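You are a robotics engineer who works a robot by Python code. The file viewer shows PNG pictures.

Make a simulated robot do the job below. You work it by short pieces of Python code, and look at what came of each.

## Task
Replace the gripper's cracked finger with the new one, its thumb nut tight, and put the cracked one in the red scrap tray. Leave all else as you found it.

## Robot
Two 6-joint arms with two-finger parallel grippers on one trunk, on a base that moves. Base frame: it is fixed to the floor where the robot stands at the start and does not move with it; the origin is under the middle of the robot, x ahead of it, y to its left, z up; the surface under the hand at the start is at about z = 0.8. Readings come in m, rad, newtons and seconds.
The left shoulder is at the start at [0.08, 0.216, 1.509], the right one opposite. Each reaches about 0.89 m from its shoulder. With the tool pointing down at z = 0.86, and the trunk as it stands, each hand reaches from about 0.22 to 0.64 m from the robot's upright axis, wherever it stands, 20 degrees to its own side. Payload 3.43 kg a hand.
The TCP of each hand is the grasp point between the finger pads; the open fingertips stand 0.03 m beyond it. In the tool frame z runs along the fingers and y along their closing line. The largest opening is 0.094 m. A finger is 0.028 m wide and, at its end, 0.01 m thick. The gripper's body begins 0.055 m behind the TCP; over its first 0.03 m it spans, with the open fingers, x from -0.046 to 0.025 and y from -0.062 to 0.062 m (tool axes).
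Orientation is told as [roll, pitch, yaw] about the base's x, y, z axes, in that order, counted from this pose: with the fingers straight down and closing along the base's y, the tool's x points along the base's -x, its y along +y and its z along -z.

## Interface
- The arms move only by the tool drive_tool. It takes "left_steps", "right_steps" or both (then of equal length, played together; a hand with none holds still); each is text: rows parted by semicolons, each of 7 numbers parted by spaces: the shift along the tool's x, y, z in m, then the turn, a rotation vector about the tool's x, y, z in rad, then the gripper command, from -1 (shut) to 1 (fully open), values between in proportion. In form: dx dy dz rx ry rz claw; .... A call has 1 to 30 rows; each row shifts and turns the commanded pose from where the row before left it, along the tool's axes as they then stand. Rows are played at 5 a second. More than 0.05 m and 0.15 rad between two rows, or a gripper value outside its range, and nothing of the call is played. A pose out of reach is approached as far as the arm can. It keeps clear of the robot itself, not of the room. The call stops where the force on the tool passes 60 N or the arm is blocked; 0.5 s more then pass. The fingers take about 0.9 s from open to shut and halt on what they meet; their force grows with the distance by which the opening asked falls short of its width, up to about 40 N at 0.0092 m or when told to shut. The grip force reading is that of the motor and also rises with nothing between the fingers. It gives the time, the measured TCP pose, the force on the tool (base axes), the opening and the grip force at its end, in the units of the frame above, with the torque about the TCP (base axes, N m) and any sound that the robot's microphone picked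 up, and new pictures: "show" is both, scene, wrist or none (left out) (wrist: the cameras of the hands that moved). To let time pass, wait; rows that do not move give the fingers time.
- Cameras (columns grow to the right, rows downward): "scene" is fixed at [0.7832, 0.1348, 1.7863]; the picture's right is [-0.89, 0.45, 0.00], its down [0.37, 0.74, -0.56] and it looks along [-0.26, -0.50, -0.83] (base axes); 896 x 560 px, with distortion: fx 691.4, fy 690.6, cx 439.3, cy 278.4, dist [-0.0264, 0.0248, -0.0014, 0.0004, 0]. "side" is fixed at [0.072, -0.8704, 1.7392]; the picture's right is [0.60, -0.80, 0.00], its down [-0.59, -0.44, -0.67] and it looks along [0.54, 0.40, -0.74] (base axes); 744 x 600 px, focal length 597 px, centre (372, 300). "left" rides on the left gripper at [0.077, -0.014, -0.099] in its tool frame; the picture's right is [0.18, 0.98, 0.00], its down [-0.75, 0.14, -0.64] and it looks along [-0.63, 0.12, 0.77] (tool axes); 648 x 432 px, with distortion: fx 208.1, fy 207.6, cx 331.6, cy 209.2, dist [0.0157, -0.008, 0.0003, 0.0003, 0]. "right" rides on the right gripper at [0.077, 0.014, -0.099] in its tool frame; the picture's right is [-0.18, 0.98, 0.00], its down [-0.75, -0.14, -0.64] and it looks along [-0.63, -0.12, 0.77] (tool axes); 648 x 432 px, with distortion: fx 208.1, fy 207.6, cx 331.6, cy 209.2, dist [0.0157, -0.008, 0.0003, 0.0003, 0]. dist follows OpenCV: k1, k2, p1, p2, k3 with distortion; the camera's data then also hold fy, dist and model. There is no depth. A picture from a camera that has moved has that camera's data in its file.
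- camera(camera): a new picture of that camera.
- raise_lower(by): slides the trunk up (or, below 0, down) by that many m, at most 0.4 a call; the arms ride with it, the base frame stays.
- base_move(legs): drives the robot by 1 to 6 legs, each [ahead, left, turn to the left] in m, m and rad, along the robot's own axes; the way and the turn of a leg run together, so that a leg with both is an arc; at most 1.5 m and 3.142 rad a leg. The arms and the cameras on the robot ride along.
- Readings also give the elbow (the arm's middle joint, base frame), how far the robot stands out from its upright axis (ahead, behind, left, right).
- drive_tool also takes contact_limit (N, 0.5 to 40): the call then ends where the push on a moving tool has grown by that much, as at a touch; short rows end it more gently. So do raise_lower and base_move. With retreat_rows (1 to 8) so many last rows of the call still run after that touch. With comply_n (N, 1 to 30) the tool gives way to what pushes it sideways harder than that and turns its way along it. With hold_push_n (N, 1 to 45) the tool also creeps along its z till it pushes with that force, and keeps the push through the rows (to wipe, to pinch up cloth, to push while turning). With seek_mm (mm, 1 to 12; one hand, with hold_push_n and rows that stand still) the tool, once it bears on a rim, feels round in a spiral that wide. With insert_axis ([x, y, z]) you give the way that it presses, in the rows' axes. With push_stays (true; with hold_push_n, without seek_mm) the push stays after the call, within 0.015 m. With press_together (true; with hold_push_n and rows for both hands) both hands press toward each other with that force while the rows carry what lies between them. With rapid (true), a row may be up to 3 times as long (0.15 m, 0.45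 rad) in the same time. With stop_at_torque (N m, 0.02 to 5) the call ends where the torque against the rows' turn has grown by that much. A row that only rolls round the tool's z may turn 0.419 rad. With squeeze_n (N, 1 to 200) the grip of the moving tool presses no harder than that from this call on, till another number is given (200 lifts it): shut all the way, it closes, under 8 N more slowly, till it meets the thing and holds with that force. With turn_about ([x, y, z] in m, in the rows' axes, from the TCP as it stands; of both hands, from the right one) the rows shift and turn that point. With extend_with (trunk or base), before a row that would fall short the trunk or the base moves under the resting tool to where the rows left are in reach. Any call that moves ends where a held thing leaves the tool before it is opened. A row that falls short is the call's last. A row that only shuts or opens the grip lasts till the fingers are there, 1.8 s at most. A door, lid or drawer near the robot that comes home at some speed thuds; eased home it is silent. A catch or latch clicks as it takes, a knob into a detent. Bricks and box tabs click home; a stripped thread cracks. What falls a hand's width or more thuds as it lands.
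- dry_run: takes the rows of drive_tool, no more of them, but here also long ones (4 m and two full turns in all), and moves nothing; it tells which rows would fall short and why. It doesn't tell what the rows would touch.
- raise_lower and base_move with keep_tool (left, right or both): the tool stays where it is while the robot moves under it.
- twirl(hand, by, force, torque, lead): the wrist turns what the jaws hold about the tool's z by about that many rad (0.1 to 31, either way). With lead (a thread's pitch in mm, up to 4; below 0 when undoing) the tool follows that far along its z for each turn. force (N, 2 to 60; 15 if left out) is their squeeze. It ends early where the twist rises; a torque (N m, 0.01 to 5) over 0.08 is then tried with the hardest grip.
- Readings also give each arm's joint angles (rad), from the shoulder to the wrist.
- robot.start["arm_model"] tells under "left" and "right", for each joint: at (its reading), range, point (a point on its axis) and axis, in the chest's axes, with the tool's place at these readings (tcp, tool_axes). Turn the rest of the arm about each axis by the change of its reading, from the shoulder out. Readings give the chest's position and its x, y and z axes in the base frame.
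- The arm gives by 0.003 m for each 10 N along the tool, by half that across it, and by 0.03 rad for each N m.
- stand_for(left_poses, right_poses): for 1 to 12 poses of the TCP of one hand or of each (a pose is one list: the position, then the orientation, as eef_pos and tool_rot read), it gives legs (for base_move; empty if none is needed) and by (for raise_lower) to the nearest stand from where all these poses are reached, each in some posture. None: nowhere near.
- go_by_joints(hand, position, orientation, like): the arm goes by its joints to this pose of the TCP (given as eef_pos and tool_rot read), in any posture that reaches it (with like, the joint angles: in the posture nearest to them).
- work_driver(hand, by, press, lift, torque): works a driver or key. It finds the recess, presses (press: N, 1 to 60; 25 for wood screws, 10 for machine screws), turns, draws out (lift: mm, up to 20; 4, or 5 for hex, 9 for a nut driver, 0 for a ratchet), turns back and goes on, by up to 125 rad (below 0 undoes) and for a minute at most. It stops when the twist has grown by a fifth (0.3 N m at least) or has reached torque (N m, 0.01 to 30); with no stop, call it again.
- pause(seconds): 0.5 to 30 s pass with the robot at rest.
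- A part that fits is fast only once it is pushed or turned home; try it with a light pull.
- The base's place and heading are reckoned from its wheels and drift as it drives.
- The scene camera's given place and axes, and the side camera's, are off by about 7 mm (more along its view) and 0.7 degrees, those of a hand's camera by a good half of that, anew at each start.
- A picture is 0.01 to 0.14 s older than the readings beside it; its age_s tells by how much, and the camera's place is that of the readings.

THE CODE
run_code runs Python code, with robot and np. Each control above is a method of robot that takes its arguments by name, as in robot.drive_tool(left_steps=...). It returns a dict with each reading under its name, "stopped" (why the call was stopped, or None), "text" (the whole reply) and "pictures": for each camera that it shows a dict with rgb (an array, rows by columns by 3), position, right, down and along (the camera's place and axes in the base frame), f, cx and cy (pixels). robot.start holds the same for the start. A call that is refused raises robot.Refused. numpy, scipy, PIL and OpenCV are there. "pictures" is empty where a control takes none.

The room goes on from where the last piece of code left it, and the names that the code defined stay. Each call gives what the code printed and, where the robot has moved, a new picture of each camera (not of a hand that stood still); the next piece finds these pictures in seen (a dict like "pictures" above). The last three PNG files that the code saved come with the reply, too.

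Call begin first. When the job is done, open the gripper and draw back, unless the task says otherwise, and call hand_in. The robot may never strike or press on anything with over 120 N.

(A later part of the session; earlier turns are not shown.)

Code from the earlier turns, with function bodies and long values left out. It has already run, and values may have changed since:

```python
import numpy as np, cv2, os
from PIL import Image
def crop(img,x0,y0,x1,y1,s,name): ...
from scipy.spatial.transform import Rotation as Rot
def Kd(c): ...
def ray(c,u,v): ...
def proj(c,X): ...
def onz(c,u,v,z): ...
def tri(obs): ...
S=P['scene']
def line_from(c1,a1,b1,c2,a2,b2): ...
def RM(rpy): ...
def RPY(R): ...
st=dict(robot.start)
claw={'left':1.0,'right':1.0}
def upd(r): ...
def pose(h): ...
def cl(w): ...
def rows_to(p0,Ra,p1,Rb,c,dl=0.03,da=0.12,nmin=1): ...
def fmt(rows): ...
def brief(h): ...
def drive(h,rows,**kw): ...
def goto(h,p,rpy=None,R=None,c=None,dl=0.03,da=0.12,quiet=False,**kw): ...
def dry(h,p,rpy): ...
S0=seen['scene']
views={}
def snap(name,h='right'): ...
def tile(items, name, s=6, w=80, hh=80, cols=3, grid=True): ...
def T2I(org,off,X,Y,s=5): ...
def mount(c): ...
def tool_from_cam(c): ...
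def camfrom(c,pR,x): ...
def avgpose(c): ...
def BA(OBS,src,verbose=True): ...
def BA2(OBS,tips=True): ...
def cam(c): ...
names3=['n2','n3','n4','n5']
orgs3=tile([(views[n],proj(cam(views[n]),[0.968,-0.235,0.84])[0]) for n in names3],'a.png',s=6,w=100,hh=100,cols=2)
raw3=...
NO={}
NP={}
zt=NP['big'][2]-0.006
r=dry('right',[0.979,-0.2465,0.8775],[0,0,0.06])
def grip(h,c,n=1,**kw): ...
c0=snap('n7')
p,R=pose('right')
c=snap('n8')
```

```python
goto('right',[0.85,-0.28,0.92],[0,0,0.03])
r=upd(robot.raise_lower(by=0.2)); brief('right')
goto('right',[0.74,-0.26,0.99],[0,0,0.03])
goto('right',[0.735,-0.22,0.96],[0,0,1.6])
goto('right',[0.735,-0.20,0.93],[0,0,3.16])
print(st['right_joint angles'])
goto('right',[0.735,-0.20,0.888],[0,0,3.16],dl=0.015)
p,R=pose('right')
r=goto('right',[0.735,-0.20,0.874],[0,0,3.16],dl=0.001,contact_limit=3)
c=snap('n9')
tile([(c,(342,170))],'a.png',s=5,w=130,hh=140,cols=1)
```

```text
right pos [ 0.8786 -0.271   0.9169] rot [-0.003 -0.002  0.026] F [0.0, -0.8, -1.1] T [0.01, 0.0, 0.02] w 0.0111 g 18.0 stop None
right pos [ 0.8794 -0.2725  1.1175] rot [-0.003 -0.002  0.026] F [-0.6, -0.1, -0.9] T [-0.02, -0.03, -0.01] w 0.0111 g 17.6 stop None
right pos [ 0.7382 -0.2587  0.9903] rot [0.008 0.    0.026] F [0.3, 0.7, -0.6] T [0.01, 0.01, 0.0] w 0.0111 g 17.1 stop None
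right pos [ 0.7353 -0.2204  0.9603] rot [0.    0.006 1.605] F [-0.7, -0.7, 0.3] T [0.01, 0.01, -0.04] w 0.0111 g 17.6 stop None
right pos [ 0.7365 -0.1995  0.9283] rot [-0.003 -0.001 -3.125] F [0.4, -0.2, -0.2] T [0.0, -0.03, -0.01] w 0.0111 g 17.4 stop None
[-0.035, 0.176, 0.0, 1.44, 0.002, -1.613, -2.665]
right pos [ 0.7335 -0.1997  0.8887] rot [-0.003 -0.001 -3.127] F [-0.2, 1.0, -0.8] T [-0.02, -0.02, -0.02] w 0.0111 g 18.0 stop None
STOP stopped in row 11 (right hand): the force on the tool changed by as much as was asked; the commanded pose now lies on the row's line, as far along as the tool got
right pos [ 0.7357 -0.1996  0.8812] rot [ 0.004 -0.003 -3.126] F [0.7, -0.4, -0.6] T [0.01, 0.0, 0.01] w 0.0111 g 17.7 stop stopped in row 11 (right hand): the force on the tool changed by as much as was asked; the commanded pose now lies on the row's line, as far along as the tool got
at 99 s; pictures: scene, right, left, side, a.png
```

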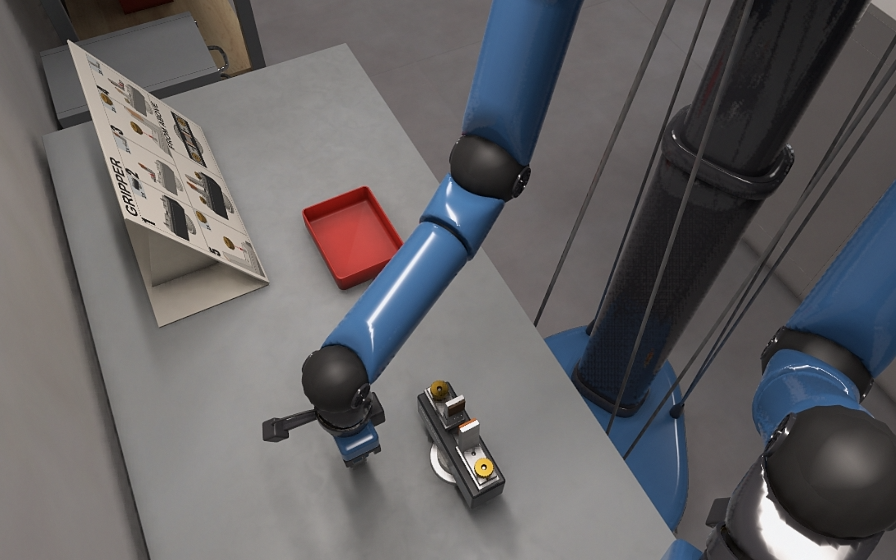

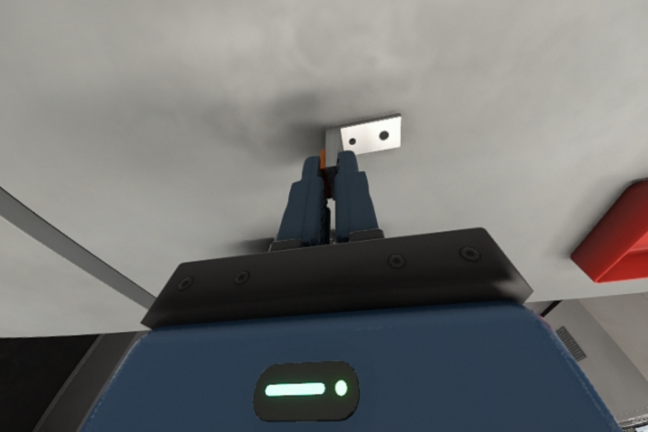

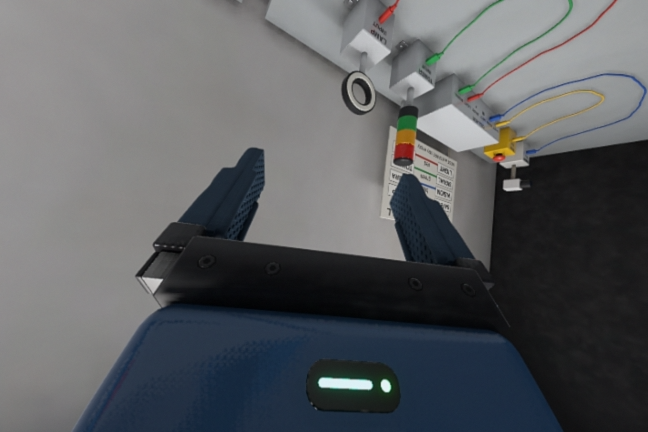

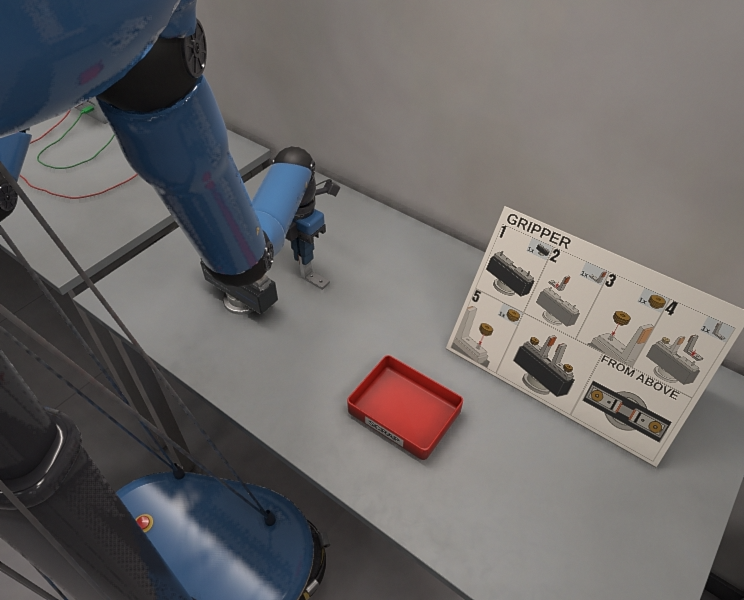

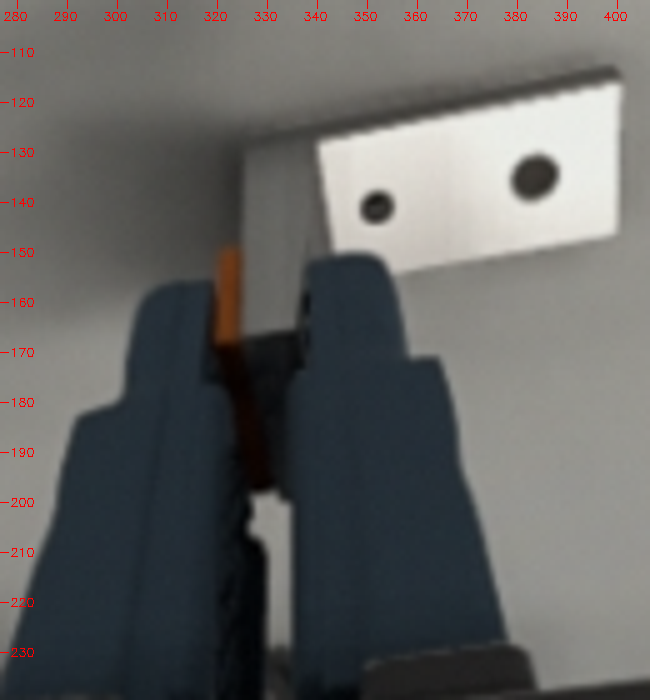

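```python
def rel(h,d,rv=(0,0,0),n=1,**kw):
    # base-frame shift, from the commanded pose
    p,R=pose(h); dd=R.T@np.array(d,float)/n
    r=drive(h,[[*dd,*(np.array(rv)/n),claw[h]]]*n,**kw); return r
def force(h,t=1.0):
    r=upd(robot.pause(seconds=t)); return np.array(r[h+'_contact_force']),np.array(r[h+'_ft_torque'])
print(force('right'))
rel('right',[0,0,-0.0006]); print(force('right'))
grip('right',cl(0.04),3)
rel('right',[0,0,0.06],n=3)
snap('n10')
goto('right',[0.72,-0.21,1.02],[0,0,2.4])
goto('right',[0.602,-0.2032,1.02],[0,0,1.589],c=-1)
goto('right',[0.602,-0.2032,0.962],[0,0,1.589],contact_limit=6)
c=snap('t1')
tile([(views['n10'],(342,130)),(c,(332,160))],'a.png',s=5,w=130,hh=140,cols=2)
```

```text
(array([ 0.5,  0.6, -1.5]), array([ 0.01, -0.01,  0.06]))
(array([0.7, 0.5, 2.2]), array([-0.14, -0.02,  0.04]))
right pos [ 0.7349 -0.1998  0.8798] rot [ 0.009 -0.002 -3.126] F [0.0, -0.7, 0.8] T [0.0, -0.01, 0.0] w 0.0398 g 0.0 stop None
right pos [ 0.7199 -0.2086  1.0207] rot [-0.007  0.001  2.405] F [-0.1, -0.7, 0.0] T [-0.02, 0.0, -0.01] w 0.0398 g 0.1 stop None
right pos [ 0.6037 -0.2035  1.0209] rot [ 0.001 -0.003  1.585] F [0.3, -0.2, 0.1] T [0.01, -0.01, 0.0] w 0.0 g 22.4 stop None
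right pos [ 0.6002 -0.2049  0.9602] rot [ 0.005 -0.003  1.589] F [-0.4, 0.4, 0.6] T [-0.06, 0.02, 0.0] w 0.0 g 22.9 stop None
at 110 s; pictures: scene, right, side, a.png
```

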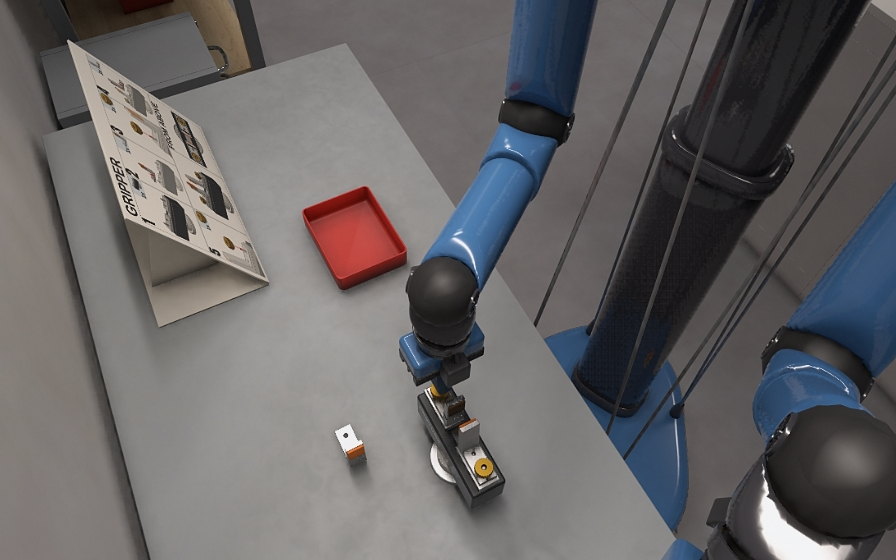

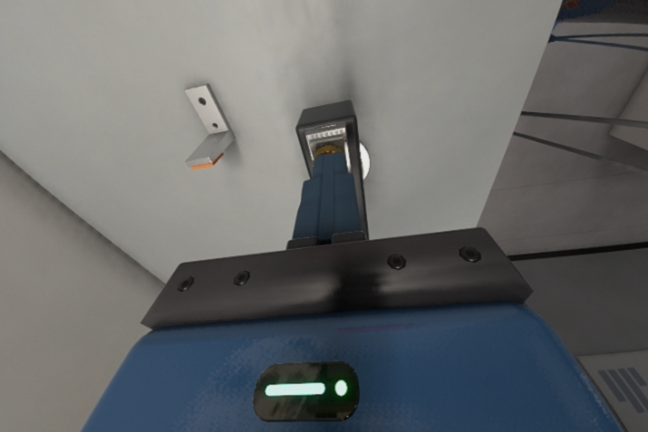

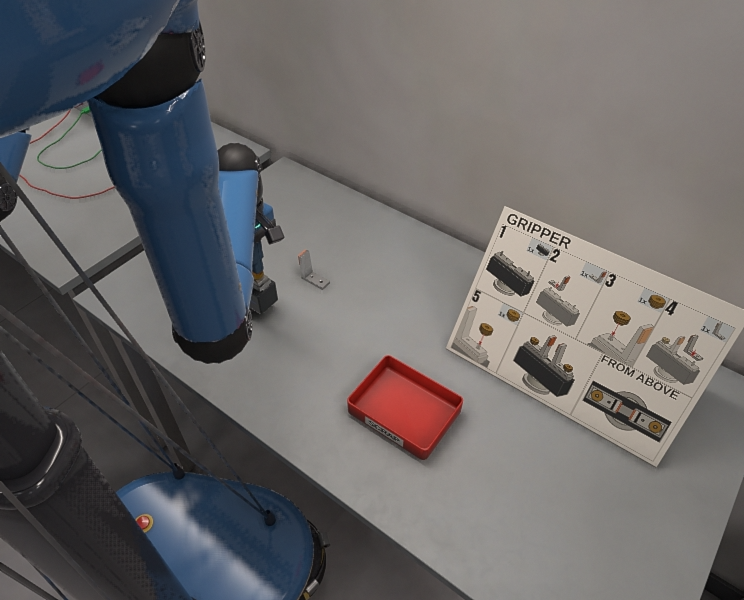

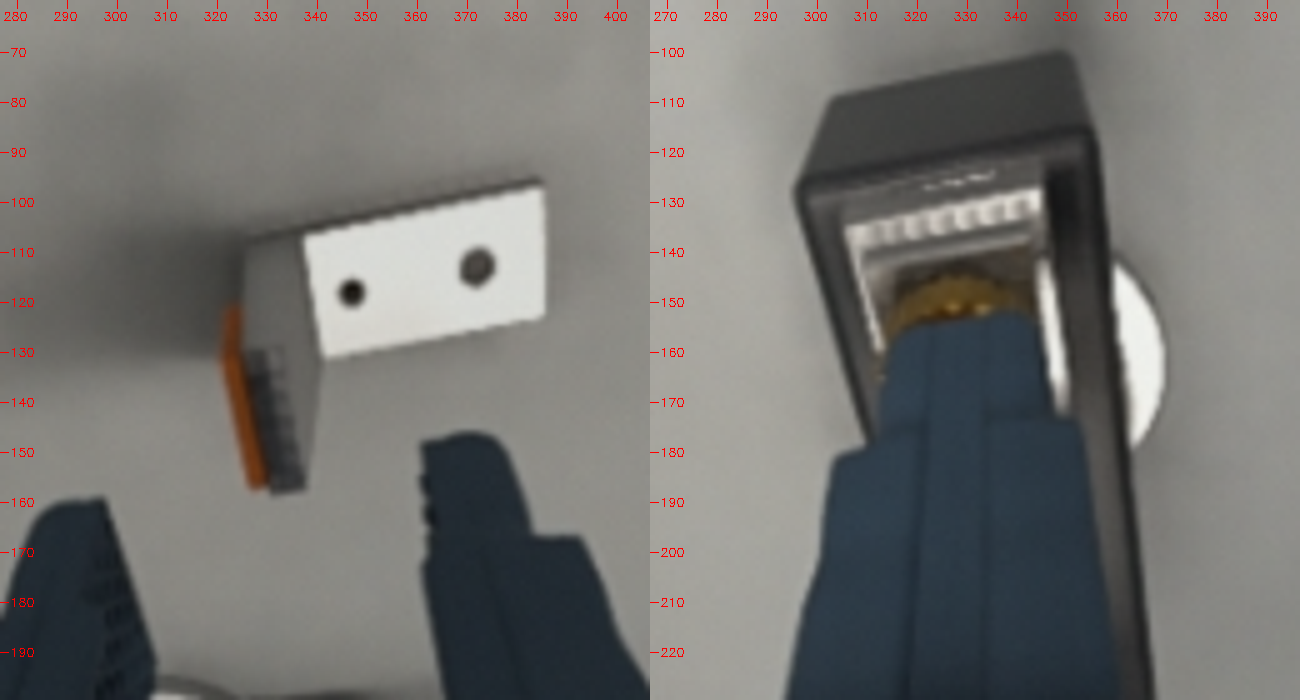

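```python
def sample(h,n=6,amp=0.0015,pics=False):
    ps=[];Rs=[];cs=[]
    for i in range(n):
        r=drive(h,[[0,0,-amp,0,0,0,claw[h]],[0,0,amp,0,0,0,claw[h]],[0,0,0,0,0,0,claw[h]]],show='wrist')
        p,R=pose(h);ps.append(p);Rs.append(R)
        c=dict(r['pictures'][h]);c['pose']=(p,R);cs.append(c)
        if h=='right':
            p2,R2=tool_from_cam(c);ps.append(p2);Rs.append(R2)
    return np.array(ps),Rs,cs
ps,Rs,cs=sample('right',8)
print(ps,ps.mean(0),ps.std(0));print(np.array([RPY(R) for R in Rs]))
def shift(a,b,box):
    x0,y0,x1,y1=box
    A=cv2.cvtColor(a[y0:y1,x0:x1],cv2.COLOR_RGB2GRAY).astype(np.float32);B=cv2.cvtColor(b[y0:y1,x0:x1],cv2.COLOR_RGB2GRAY).astype(np.float32)
    W=np.eye(2,3,dtype=np.float32)
    cc,W=cv2.findTransformECC(A,B,W,cv2.MOTION_TRANSLATION,(3,100,1e-6),None,3);return W[:,2]
print([shift(cs[0]['rgb'],c['rgb'],(290,90,365,143)) for c in cs])
```

```text
[[ 0.6008 -0.2043  0.9617]
 [ 0.5998 -0.2053  0.9629]
 [ 0.6024 -0.2055  0.9611]
 [ 0.5997 -0.2048  0.9615]
 [ 0.6012 -0.205   0.9616]
 [ 0.6015 -0.2042  0.9612]
 [ 0.602  -0.2036  0.9621]
 [ 0.6008 -0.205   0.9641]
 [ 0.6025 -0.2043  0.9606]
 [ 0.6003 -0.205   0.9636]
 [ 0.6021 -0.2034  0.9633]
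 [ 0.6004 -0.2048  0.9644]
 [ 0.5999 -0.2029  0.9629]
 [ 0.6008 -0.2037  0.9625]
 [ 0.6001 -0.2027  0.963 ]
 [ 0.601  -0.2036  0.9626]] [ 0.601  -0.2043  0.9624] [0.0009 0.0008 0.0011]
[[ 0.005  -0.003   1.588 ]
 [ 0.004   0.001   1.5898]
 [ 0.005  -0.003   1.588 ]
 [ 0.0038 -0.0005  1.5897]
 [ 0.005  -0.003   1.589 ]
 [ 0.0038 -0.      1.5896]
 [ 0.005  -0.003   1.589 ]
 [ 0.0034 -0.0016  1.5884]
 [ 0.005  -0.003   1.589 ]
 [ 0.0036 -0.0016  1.5884]
 [ 0.005  -0.003   1.589 ]
 [ 0.0034 -0.0017  1.5884]
 [ 0.005  -0.003   1.589 ]
 [ 0.0033  0.0004  1.5897]
 [ 0.005  -0.003   1.589 ]
 [ 0.0031  0.0002  1.5897]]
[array([ 0., -0.], dtype=float32), array([0.2612, 0.3518], dtype=float32), array([ 0.8222, -0.7635], dtype=float32), array([ 1.2737, -1.5757], dtype=float32), array([ 0.5535, -1.2367], dtype=float32), array([ 0.7292, -1.7927], dtype=float32), array([-0.3136, -2.0182], dtype=float32), array([ 0.0569, -2.342 ], dtype=float32)]
at 117 s; pictures: scene, side
```

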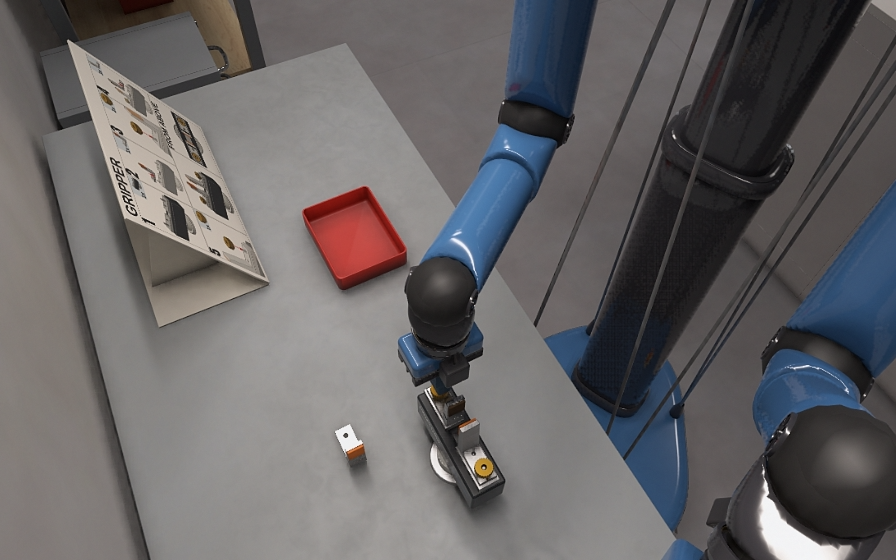

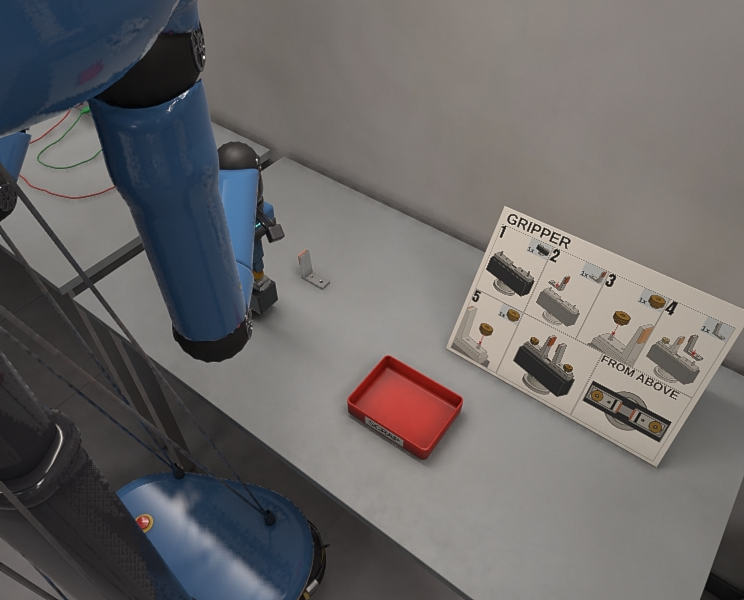

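```python
def t(rows,label):
    global prev
    r=drive('right',[[*x,0,0,0,claw['right']] for x in rows]); c=snap('tmp')
    print(label,shift(prev['rgb'],c['rgb'],(290,90,365,143)),shift(prev['rgb'],c['rgb'],(175,75,240,175)),np.array(st['right_eef_pos']),st['time']); prev=c
prev=snap('tmp')
for i in range(3): t([(0,0,0)]*2,'zero')
for i in range(4): t([(0,0.0005,0),(0,0,0)],'y+0.5')
for i in range(4): t([(0,-0.0005,0),(0,0,0)],'y-0.5')
for i in range(4): t([(0.0005,0,0),(0,0,0)],'x+0.5')
for i in range(4): t([(-0.0005,0,0),(0,0,0)],'x-0.5')
for i in range(3): t([(0,0,-0.0015),(0,0,0.0015),(0,0,0)],'updown')
for i in range(3): t([(0,0,-0.01),(0,0,0.01),(0,0,0)],'updown10')
```

```text
zero [ 0.0527 -0.0507] [ 0.0097 -0.0543] [ 0.6002 -0.2027  0.9631] 117.1
zero [0.0052 0.009 ] [-0.0158  0.0556] [ 0.6001 -0.2027  0.963 ] 117.6
zero [-0.0211  0.0374] [-0.0071  0.0116] [ 0.6001 -0.2027  0.963 ] 118.1
y+0.5 [ 0.01  -0.016] [-0.0037 -0.0033] [ 0.6001 -0.2027  0.963 ] 118.6
y+0.5 [-0.261   1.2815] [-0.0106  0.9283] [ 0.6021 -0.2036  0.9618] 119.1
y+0.5 [-0.9373 -0.4404] [-0.8724 -0.4171] [ 0.5999 -0.2029  0.9622] 119.7
y+0.5 [-0.0745  0.1631] [-0.1506  0.1798] [ 0.5998 -0.203   0.9621] 120.2
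y-0.5 [ 0.0113 -0.0404] [ 0.0485 -0.0568] [ 0.5998 -0.203   0.9622] 120.7
y-0.5 [ 1.3696 -0.0405] [1.3532 0.01  ] [ 0.6009 -0.2042  0.9617] 121.2
y-0.5 [0.1289 0.0165] [-0.0171 -0.0058] [ 0.601  -0.2042  0.9614] 121.7
y-0.5 [1.4241 0.3031] [1.0136 0.2732] [ 0.6023 -0.204   0.9633] 122.2
x+0.5 [ 0.027  -0.0819] [ 0.0034 -0.0688] [ 0.6023 -0.204   0.9633] 122.7
x+0.5 [-1.4321  0.9077] [-1.0131  0.5973] [ 0.6019 -0.2052  0.9609] 123.2
x+0.5 [ 0.0895 -0.0562] [0.0516 0.002 ] [ 0.602  -0.2052  0.9609] 123.7
x+0.5 [1.0137 1.6132] [1.0909 1.2092] [ 0.6012 -0.2048  0.9607] 124.2
x-0.5 [-0.0714 -0.3258] [ 0.2458 -0.2295] [ 0.6026 -0.2061  0.9627] 124.7
x-0.5 [-0.0843 -1.3949] [-0.5459 -1.0904] [ 0.603  -0.2052  0.961 ] 125.5
x-0.5 [-1.0436 -0.1831] [-0.987  -0.1569] [ 0.6011 -0.2043  0.9617] 125.9
x-0.5 [ 0.4832 -1.2526] [ 0.2298 -0.8786] [ 0.6013 -0.2035  0.9616] 126.8
updown [ 0.1864 -0.3274] [ 0.5261 -0.2208] [ 0.6016 -0.2028  0.9621] 127.4
updown [-0.3698  1.4969] [-0.3034  1.1173] [ 0.6025 -0.2046  0.9626] 128.1
updown [ 0.4003 -0.5894] [ 0.5924 -0.47  ] [ 0.6024 -0.2044  0.9632] 128.8
updown10 [ 0.4312 -0.2794] [ 0.1244 -0.1357] [ 0.6029 -0.2041  0.9629] 129.6
updown10 [-1.2053  0.6705] [-0.8597  0.4278] [ 0.6015 -0.2044  0.9623] 130.4
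updown10 [-0.4313  0.2385] [-0.152   0.1697] [ 0.601  -0.2046  0.9626] 131.1
at 131 s; pictures: scene, side
```

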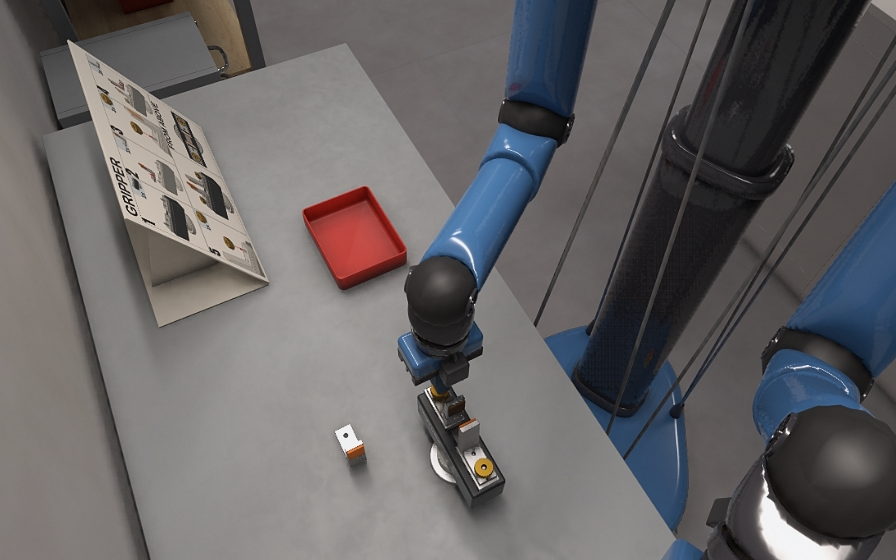

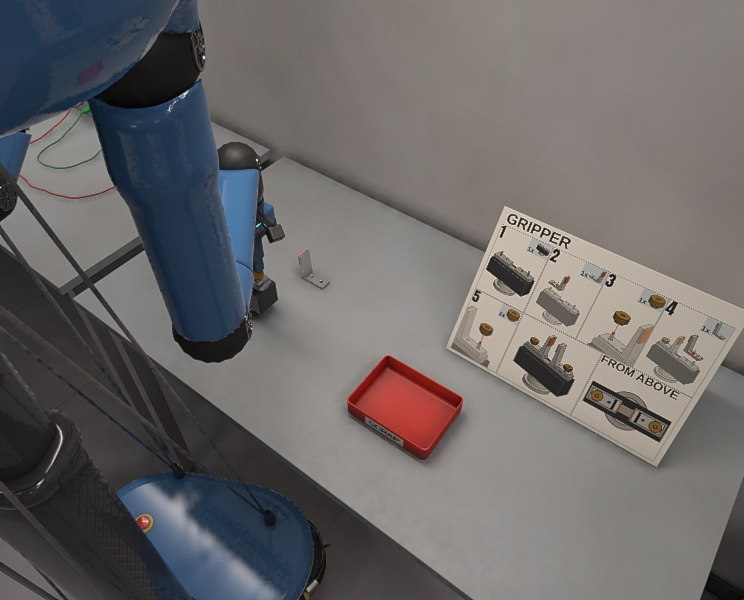

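```python
class Trk: pass
TK={}
def tk_reset(h):
    t=Trk();t.p,t.R=pose(h);t.vp=np.ones(3)*0.0009**2;t.vr=0.003**2;TK[h]=t
tk_reset('left');tk_reset('right')
TK['right'].p=np.array([0.6015,-0.2042,0.9622]);TK['right'].vp[:]=0.0003**2
def tk_meas(h,rot=True):
    t=TK[h];p,R=pose(h)
    if np.linalg.norm(p-t.p)>0.005: print('tracker off by',p-t.p,'reset');tk_reset(h);return
    k=t.vp/(t.vp+0.0009**2);t.p=t.p+k*(p-t.p);t.vp=t.vp*(1-k)
    if rot:
        k=t.vr/(t.vr+0.003**2);t.R=Rot.from_rotvec(k*Rot.from_matrix(R@t.R.T).as_rotvec()).as_matrix()@t.R;t.vr*=(1-k)
def run(h,rows,free=True,**kw):
    t=TK[h];p0=t.p.copy();R0_=t.R.copy()
    r=drive(h,rows,**kw)
    for x in rows:
        t.p=t.p+t.R@np.array(x[:3]);t.R=t.R@Rot.from_rotvec(x[3:6]).as_matrix()
    d=np.linalg.norm(t.p-p0);a=Rot.from_matrix(t.R@R0_.T).magnitude()
    t.vp=t.vp+d*d*t.vr+(0.00003)**2;t.vr+=(0.0002*a)**2
    if r['stopped']:
        p,R=pose(h)
        if d>1e-6:
            u=(t.p-p0)/d;t.p=p0+u*((p-p0)@u);t.vp=t.vp+(u*0.0008)**2
        if a>0.02: t.R=R;t.vr=0.003**2
    elif free and (d>0.001 or a>0.01): tk_meas(h,rot=(d>0.01 or a>0.02))
    return r
def mv(h,p=None,rpy=None,R=None,c=None,dl=0.03,da=0.12,free=True,quiet=False,still=0,**kw):
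    t=TK[h]
    if c is not None: claw[h]=c
    Rb=R if R is not None else (t.R if rpy is None else RM(rpy))
    p=t.p if p is None else np.array(p,float)
    r=run(h,rows_to(t.p,t.R,p,Rb,claw[h],dl,da)+[[0,0,0,0,0,0,claw[h]]]*still,free=free,**kw)
    if not quiet: print('cmd',t.p,RPY(t.R),end=' | ');brief(h)
    return r
NUT=np.array([0.6021,-0.2032]);YAW=1.589
for y in (1.5,1.68,1.5,1.68,YAW): mv('right',[*NUT,0.958],[0,0,y],quiet=True)
mv('right',[*NUT,0.956],[0,0,YAW])
print(force('right'))
zs=[]
for i in range(2):
    mv('right',[*NUT,0.942],dl=0.001,contact_limit=3,free=False); zs.append(pose('right')[0][2]); print(force('right'))
    mv('right',[*NUT,0.956])
print(zs)
```

```text
cmd [ 0.6021 -0.2032  0.956 ] [0.    0.    1.589] | right pos [ 0.6028 -0.2035  0.9553] rot [-0.001  0.003  1.591] F [-0.6, 0.6, 0.3] T [-0.02, -0.02, 0.0] w 0.0 g 22.6 stop None
(array([-0.6, -0.1,  0.3]), array([ 0.01,  0.03, -0.01]))
STOP stopped in row 6 (right hand): the force on the tool changed by as much as was asked; the commanded pose now lies on the row's line, as far along as the tool got
cmd [ 0.6021 -0.2032  0.9513] [0.    0.    1.589] | right pos [ 0.604  -0.2034  0.9513] rot [-0.001  0.003  1.591] F [-0.6, 0.1, 0.6] T [-0.01, -0.01, 0.0] w 0.0 g 22.6 stop stopped in row 6 (right hand): the force on the tool changed by as much as was asked; the commanded pose now lies on the row's line, as far along as the tool got
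(array([ 0.6, -0.5,  0.7]), array([-0.02, -0.02,  0.  ]))
cmd [ 0.6021 -0.2032  0.956 ] [0.    0.    1.589] | right pos [ 0.602  -0.2035  0.9561] rot [-0.001  0.003  1.591] F [-0.2, -0.8, 0.2] T [0.01, -0.01, 0.03] w 0.0 g 22.4 stop None
STOP stopped in row 8 (right hand): the force on the tool changed by as much as was asked; the commanded pose now lies on the row's line, as far along as the tool got
cmd [ 0.6021 -0.2032  0.9514] [0.    0.    1.589] | right pos [ 0.6016 -0.2032  0.9514] rot [-0.001  0.002  1.591] F [-0.2, 0.1, 0.8] T [0.01, 0.02, 0.04] w 0.0 g 22.6 stop stopped in row 8 (right hand): the force on the tool changed by as much as was asked; the commanded pose now lies on the row's line, as far along as the tool got
(array([-0.3,  0.6,  0.4]), array([ 0.  , -0.01, -0.01]))
cmd [ 0.6021 -0.2032  0.9555] [0.    0.    1.589] | right pos [ 0.6019 -0.2039  0.9551] rot [-0.001  0.003  1.591] F [-0.2, 1.0, 0.0] T [-0.01, 0.03, 0.0] w 0.0 g 22.9 stop None
[np.float64(0.9513), np.float64(0.9514)]
at 144 s; pictures: scene, right, side
```

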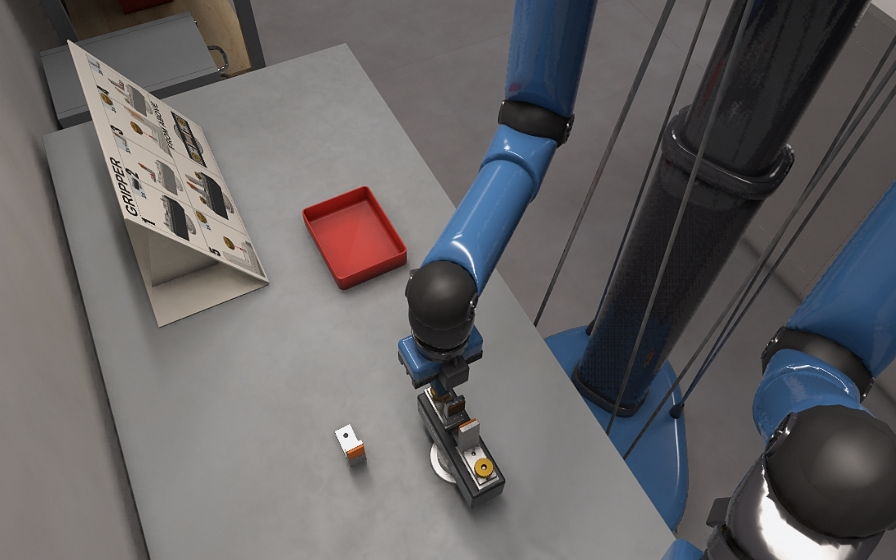

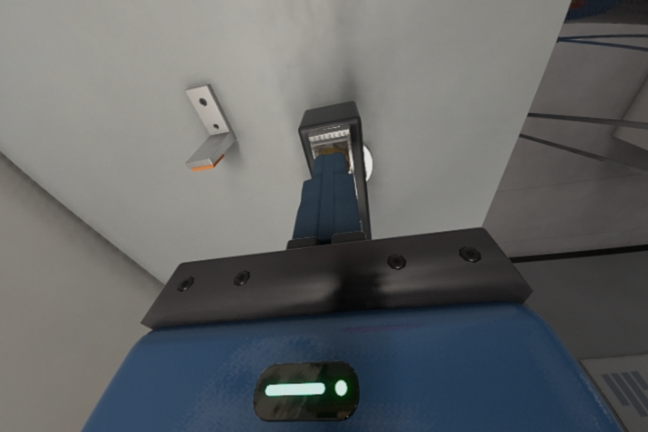

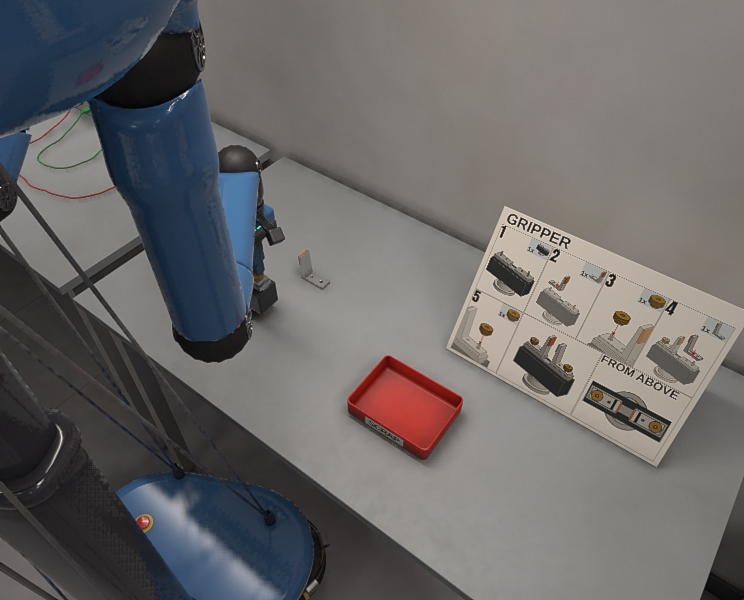

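```python
mv('right',[*NUT,0.958],c=cl(0.036),still=3)
ca=snap('g0')
mv('right',[*NUT,0.9398],dl=0.004,contact_limit=5)
cb=snap('g1');F0,T0=force('right');print(F0,T0)
grip('right',-1,3,squeeze_n=15)
print(force('right'));cc=snap('g2')
tile([(ca,(332,165)),(cb,(332,165)),(cc,(332,165))],'a.png',s=5,w=100,hh=110,cols=3)
```

```text
cmd [ 0.6021 -0.2032  0.9581] [0.    0.    1.589] | right pos [ 0.6021 -0.2031  0.9582] rot [-0.001  0.003  1.591] F [-0.5, 0.0, 0.0] T [-0.01, -0.06, 0.0] w 0.0358 g 0.0 stop None
cmd [ 0.6021 -0.2032  0.9398] [-0.0001  0.0004  1.5893] | right pos [ 0.6017 -0.2031  0.9397] rot [-0.001  0.003  1.591] F [-0.3, 0.1, -0.8] T [-0.03, -0.02, -0.01] w 0.0358 g 0.0 stop None
[ 0.4  0.1 -0.6] [ 0.03  0.06 -0.02]
right pos [ 0.6021 -0.203   0.9397] rot [0.001 0.003 1.591] F [-0.6, -0.4, -0.2] T [-0.02, -0.04, 0.03] w 0.0245 g 11.7 stop None
(array([-0.8, -0.8,  0.4]), array([-0.01,  0.02,  0.03]))
at 151 s; pictures: scene, right, side, a.png
```

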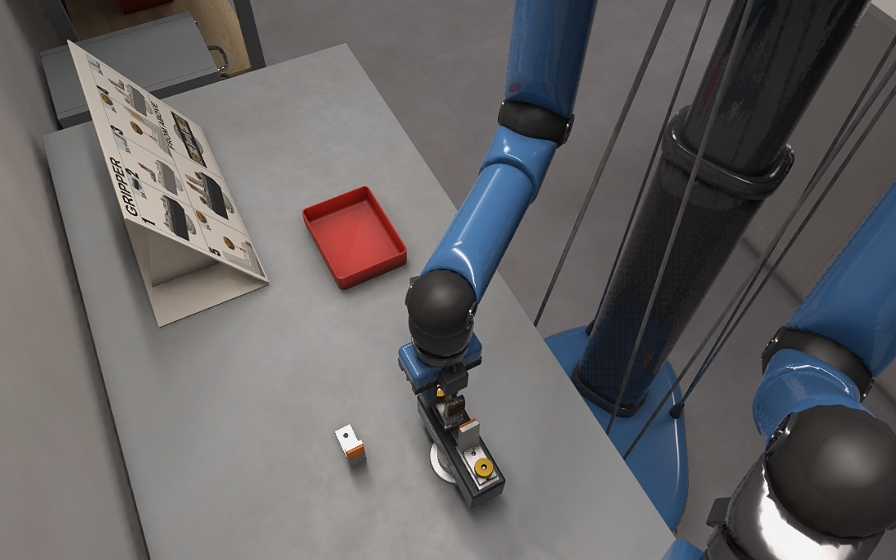

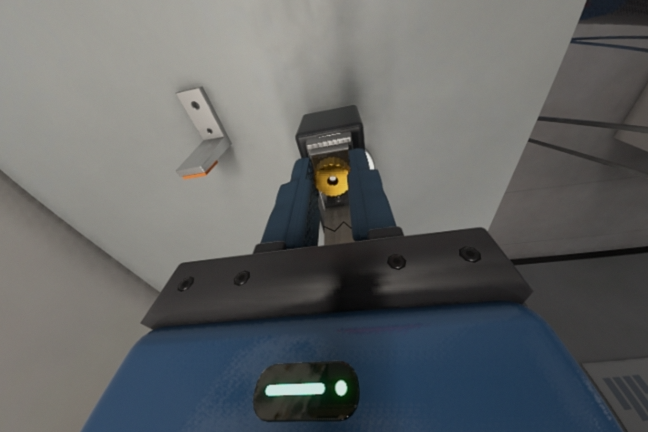

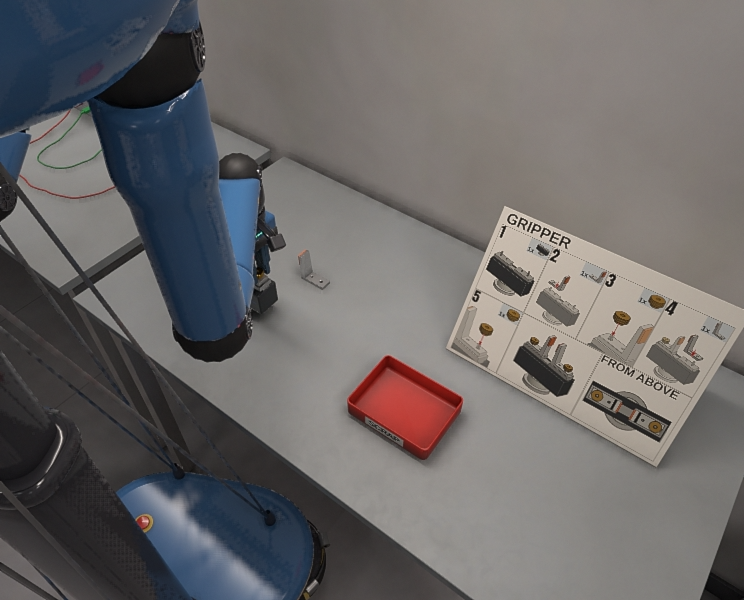

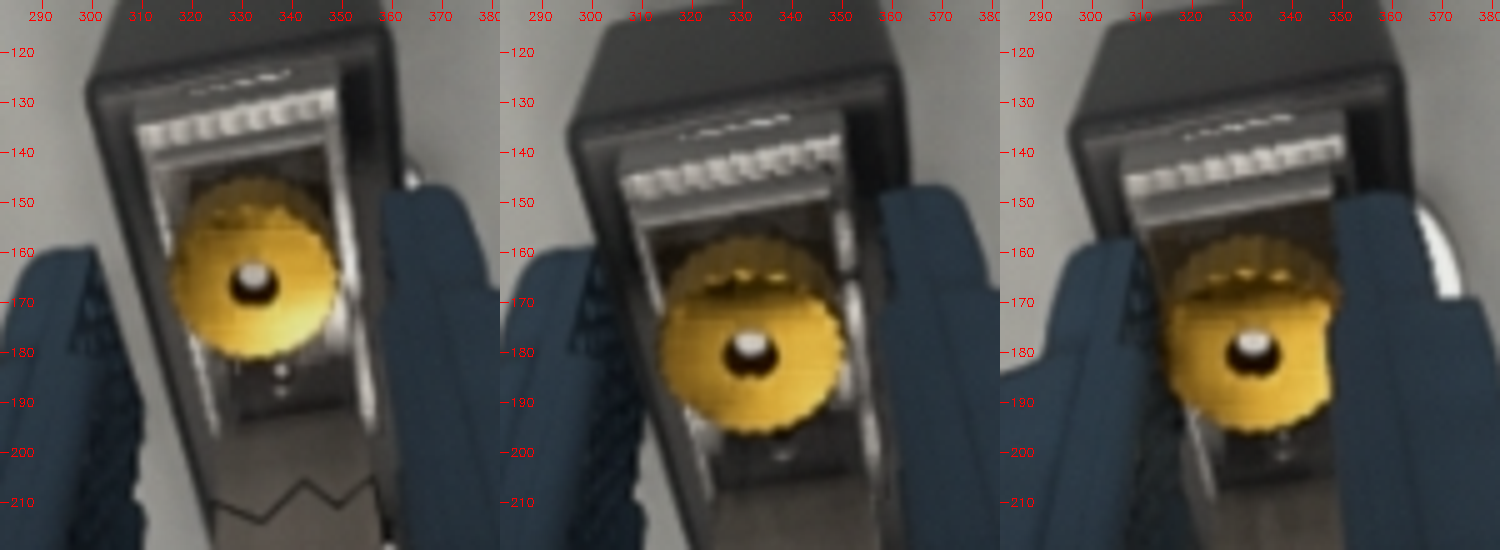

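```python
Sref=robot.camera(camera='scene')['pictures']['scene']
grip('right',-1,3,squeeze_n=40)
for i in range(14):
    r=run('right',[[0,0,0,0,0,-0.02,-1],[0,0,0,0,0,0,-1],[0,0,0,0,0,0,-1],[0,0,0,0,0,0,-1]],free=False)
    s=robot.camera(camera='scene')['pictures']['scene']
    sh=shift(Sref['rgb'],s['rgb'],(460,450,510,510))
    print(i,st['right_tool_rot'],st['right_contact_force'],st['right_ft_torque'],st['right_width'],sh,[l for l in r['text'].split('\n') if 'sound' in l or 'heard' in l])
    if np.linalg.norm(sh)>1.5 or r['stopped']: break
cc2=snap('g3')
tile([(cc,(332,165)),(cc2,(332,165))],'a.png',s=6,w=100,hh=110,cols=2)
```

```text
right pos [ 0.6018 -0.2044  0.9402] rot [0.001 0.004 1.59 ] F [0.5, 0.3, -0.5] T [0.01, -0.02, -0.01] w 0.0239 g 37.6 stop None
0 [0.002, 0.008, 1.606] [1.6, 0.2, -0.6] [-0.06, -0.07, -0.1] 0.0239 [0.0105 0.0321] []
1 [0.002, 0.006, 1.623] [0.2, -0.3, 0.5] [-0.04, -0.04, -0.03] 0.0239 [0.0376 0.0589] []
2 [0.002, 0.009, 1.646] [0.9, -0.8, 0.1] [-0.04, -0.02, -0.1] 0.0239 [0.1588 0.0967] []
3 [-0.001, 0.003, 1.666] [0.2, -1.2, 0.1] [-0.01, 0.06, -0.06] 0.0239 [0.2548 0.2046] []
4 [-0.001, 0.004, 1.683] [1.0, -1.1, -0.4] [-0.01, 0.0, -0.05] 0.0239 [0.3293 0.2784] []
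5 [0.0, 0.006, 1.708] [-0.1, 0.3, -0.8] [0.01, -0.02, -0.06] 0.0239 [0.3337 0.2981] []
6 [0.001, 0.002, 1.728] [-0.5, 0.3, -0.6] [0.04, -0.04, 0.03] 0.0239 [0.0515 0.0297] []
7 [0.001, -0.001, 1.743] [0.8, 0.7, 0.3] [0.03, -0.02, -0.07] 0.0239 [ 0.0762 -0.1255] []
8 [0.0, 0.002, 1.766] [-0.3, 0.3, -0.2] [0.01, 0.05, -0.05] 0.0239 [ 0.1445 -0.0387] []
9 [0.0, 0.0, 1.784] [0.4, -0.5, -0.6] [-0.02, 0.01, -0.01] 0.0239 [ 0.1781 -0.1133] []
10 [0.002, 0.002, 1.809] [-1.3, 0.1, -0.5] [-0.03, 0.01, 0.01] 0.0239 [ 0.046  -0.1103] []
11 [0.002, 0.004, 1.825] [0.0, -1.5, -0.8] [-0.01, -0.1, -0.02] 0.0239 [ 0.1976 -0.1433] []
12 [0.003, 0.002, 1.847] [-0.2, -0.1, -0.6] [0.03, 0.03, -0.09] 0.0239 [ 0.1521 -0.2399] []
13 [0.002, 0.002, 1.868] [-0.4, 0.5, -0.1] [0.04, 0.0, -0.02] 0.0239 [ 0.0584 -0.249 ] []
at 165 s; pictures: scene, right, side, a.png
```

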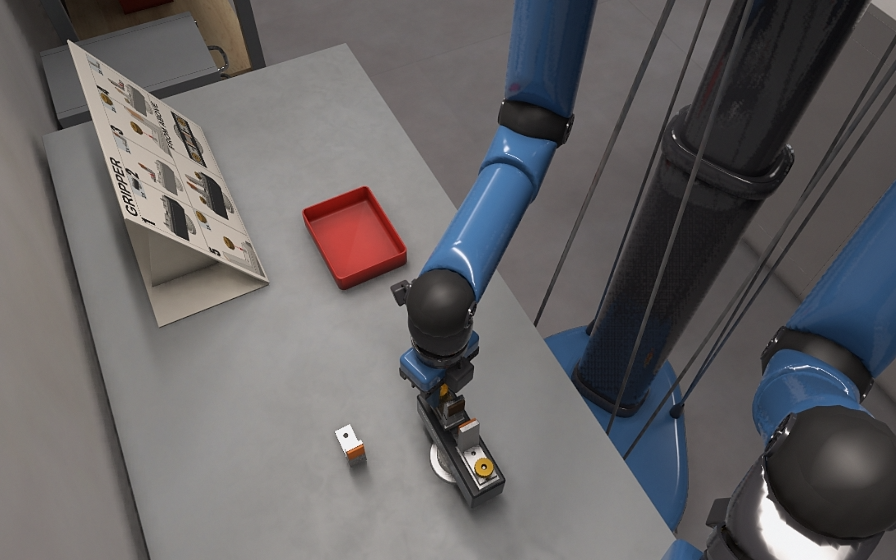

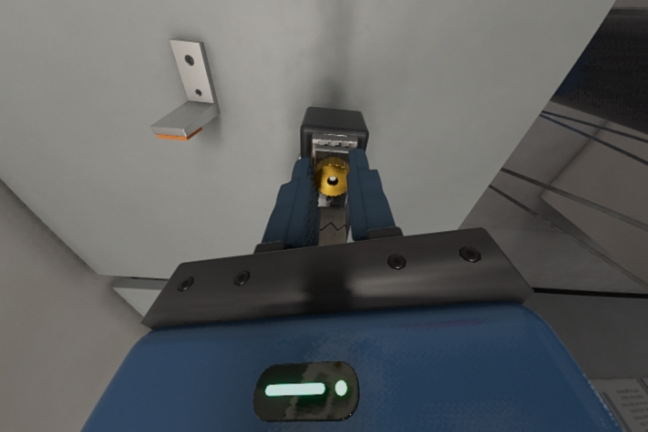

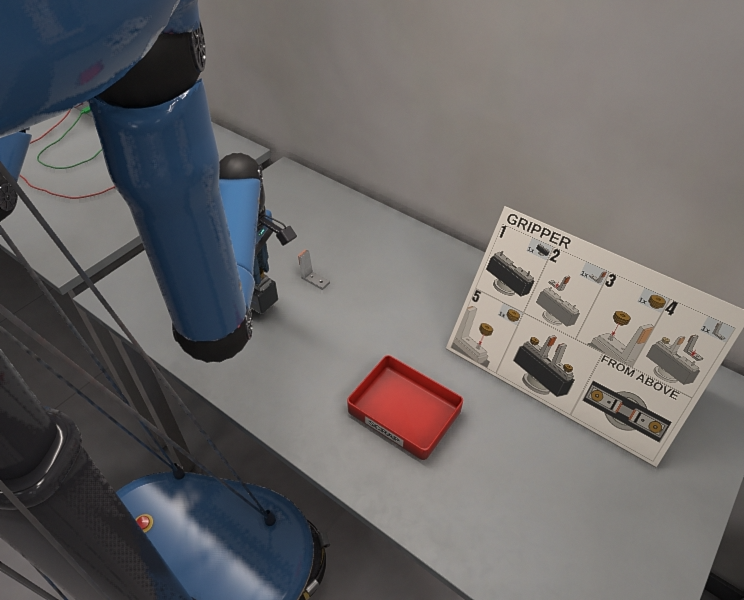

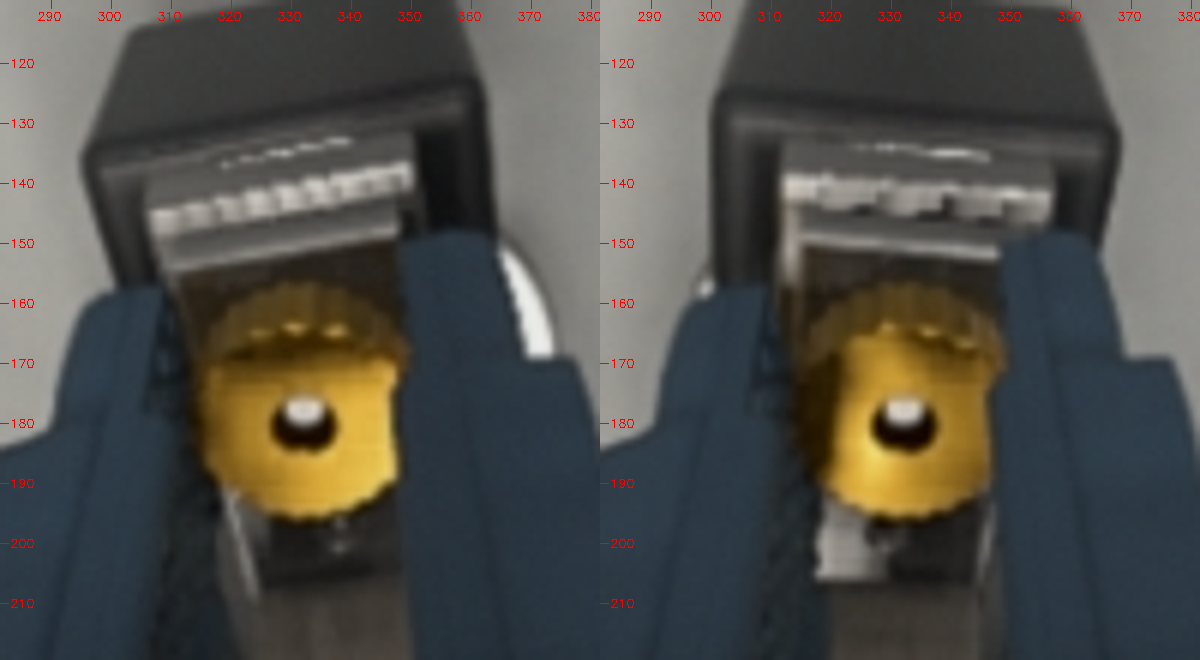

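```python
s=seen['scene']
for nm,ref in (('start',S),('S0',S0),('ref',Sref)):
    print(nm,[shift(ref['rgb'],s['rgb'],b) for b in [(460,450,510,510),(470,485,510,512),(425,440,460,490),(455,415,485,450),(295,180,350,240)]])
tile([(S,(462,450)),(Sref,(462,450)),(s,(462,450))],'a.png',s=5,w=100,hh=130,cols=3)
Image.fromarray(np.vstack([views['u9']['rgb'],views['u12']['rgb']])).resize((1296,1728),Image.BICUBIC).save('b.png')
```

```text
start [array([-0.0333, -0.3045], dtype=float32), array([ 0.2163, -0.1696], dtype=float32), array([-0.2761, -0.0972], dtype=float32), array([-0.273 ,  0.1739], dtype=float32), array([0.0225, 0.0024], dtype=float32)]
S0 [array([-0.0292, -0.3281], dtype=float32), array([ 0.1976, -0.2187], dtype=float32), array([-0.2716, -0.0685], dtype=float32), array([-0.2061,  0.1465], dtype=float32), array([ 0.0302, -0.0161], dtype=float32)]
ref [array([ 0.027 , -0.2578], dtype=float32), array([ 0.1083, -0.2553], dtype=float32), array([-0.1352, -0.1668], dtype=float32), array([-0.023 , -0.1193], dtype=float32), array([-0.0062, -0.0042], dtype=float32)]
at 165 s; pictures: a.png, b.png
```

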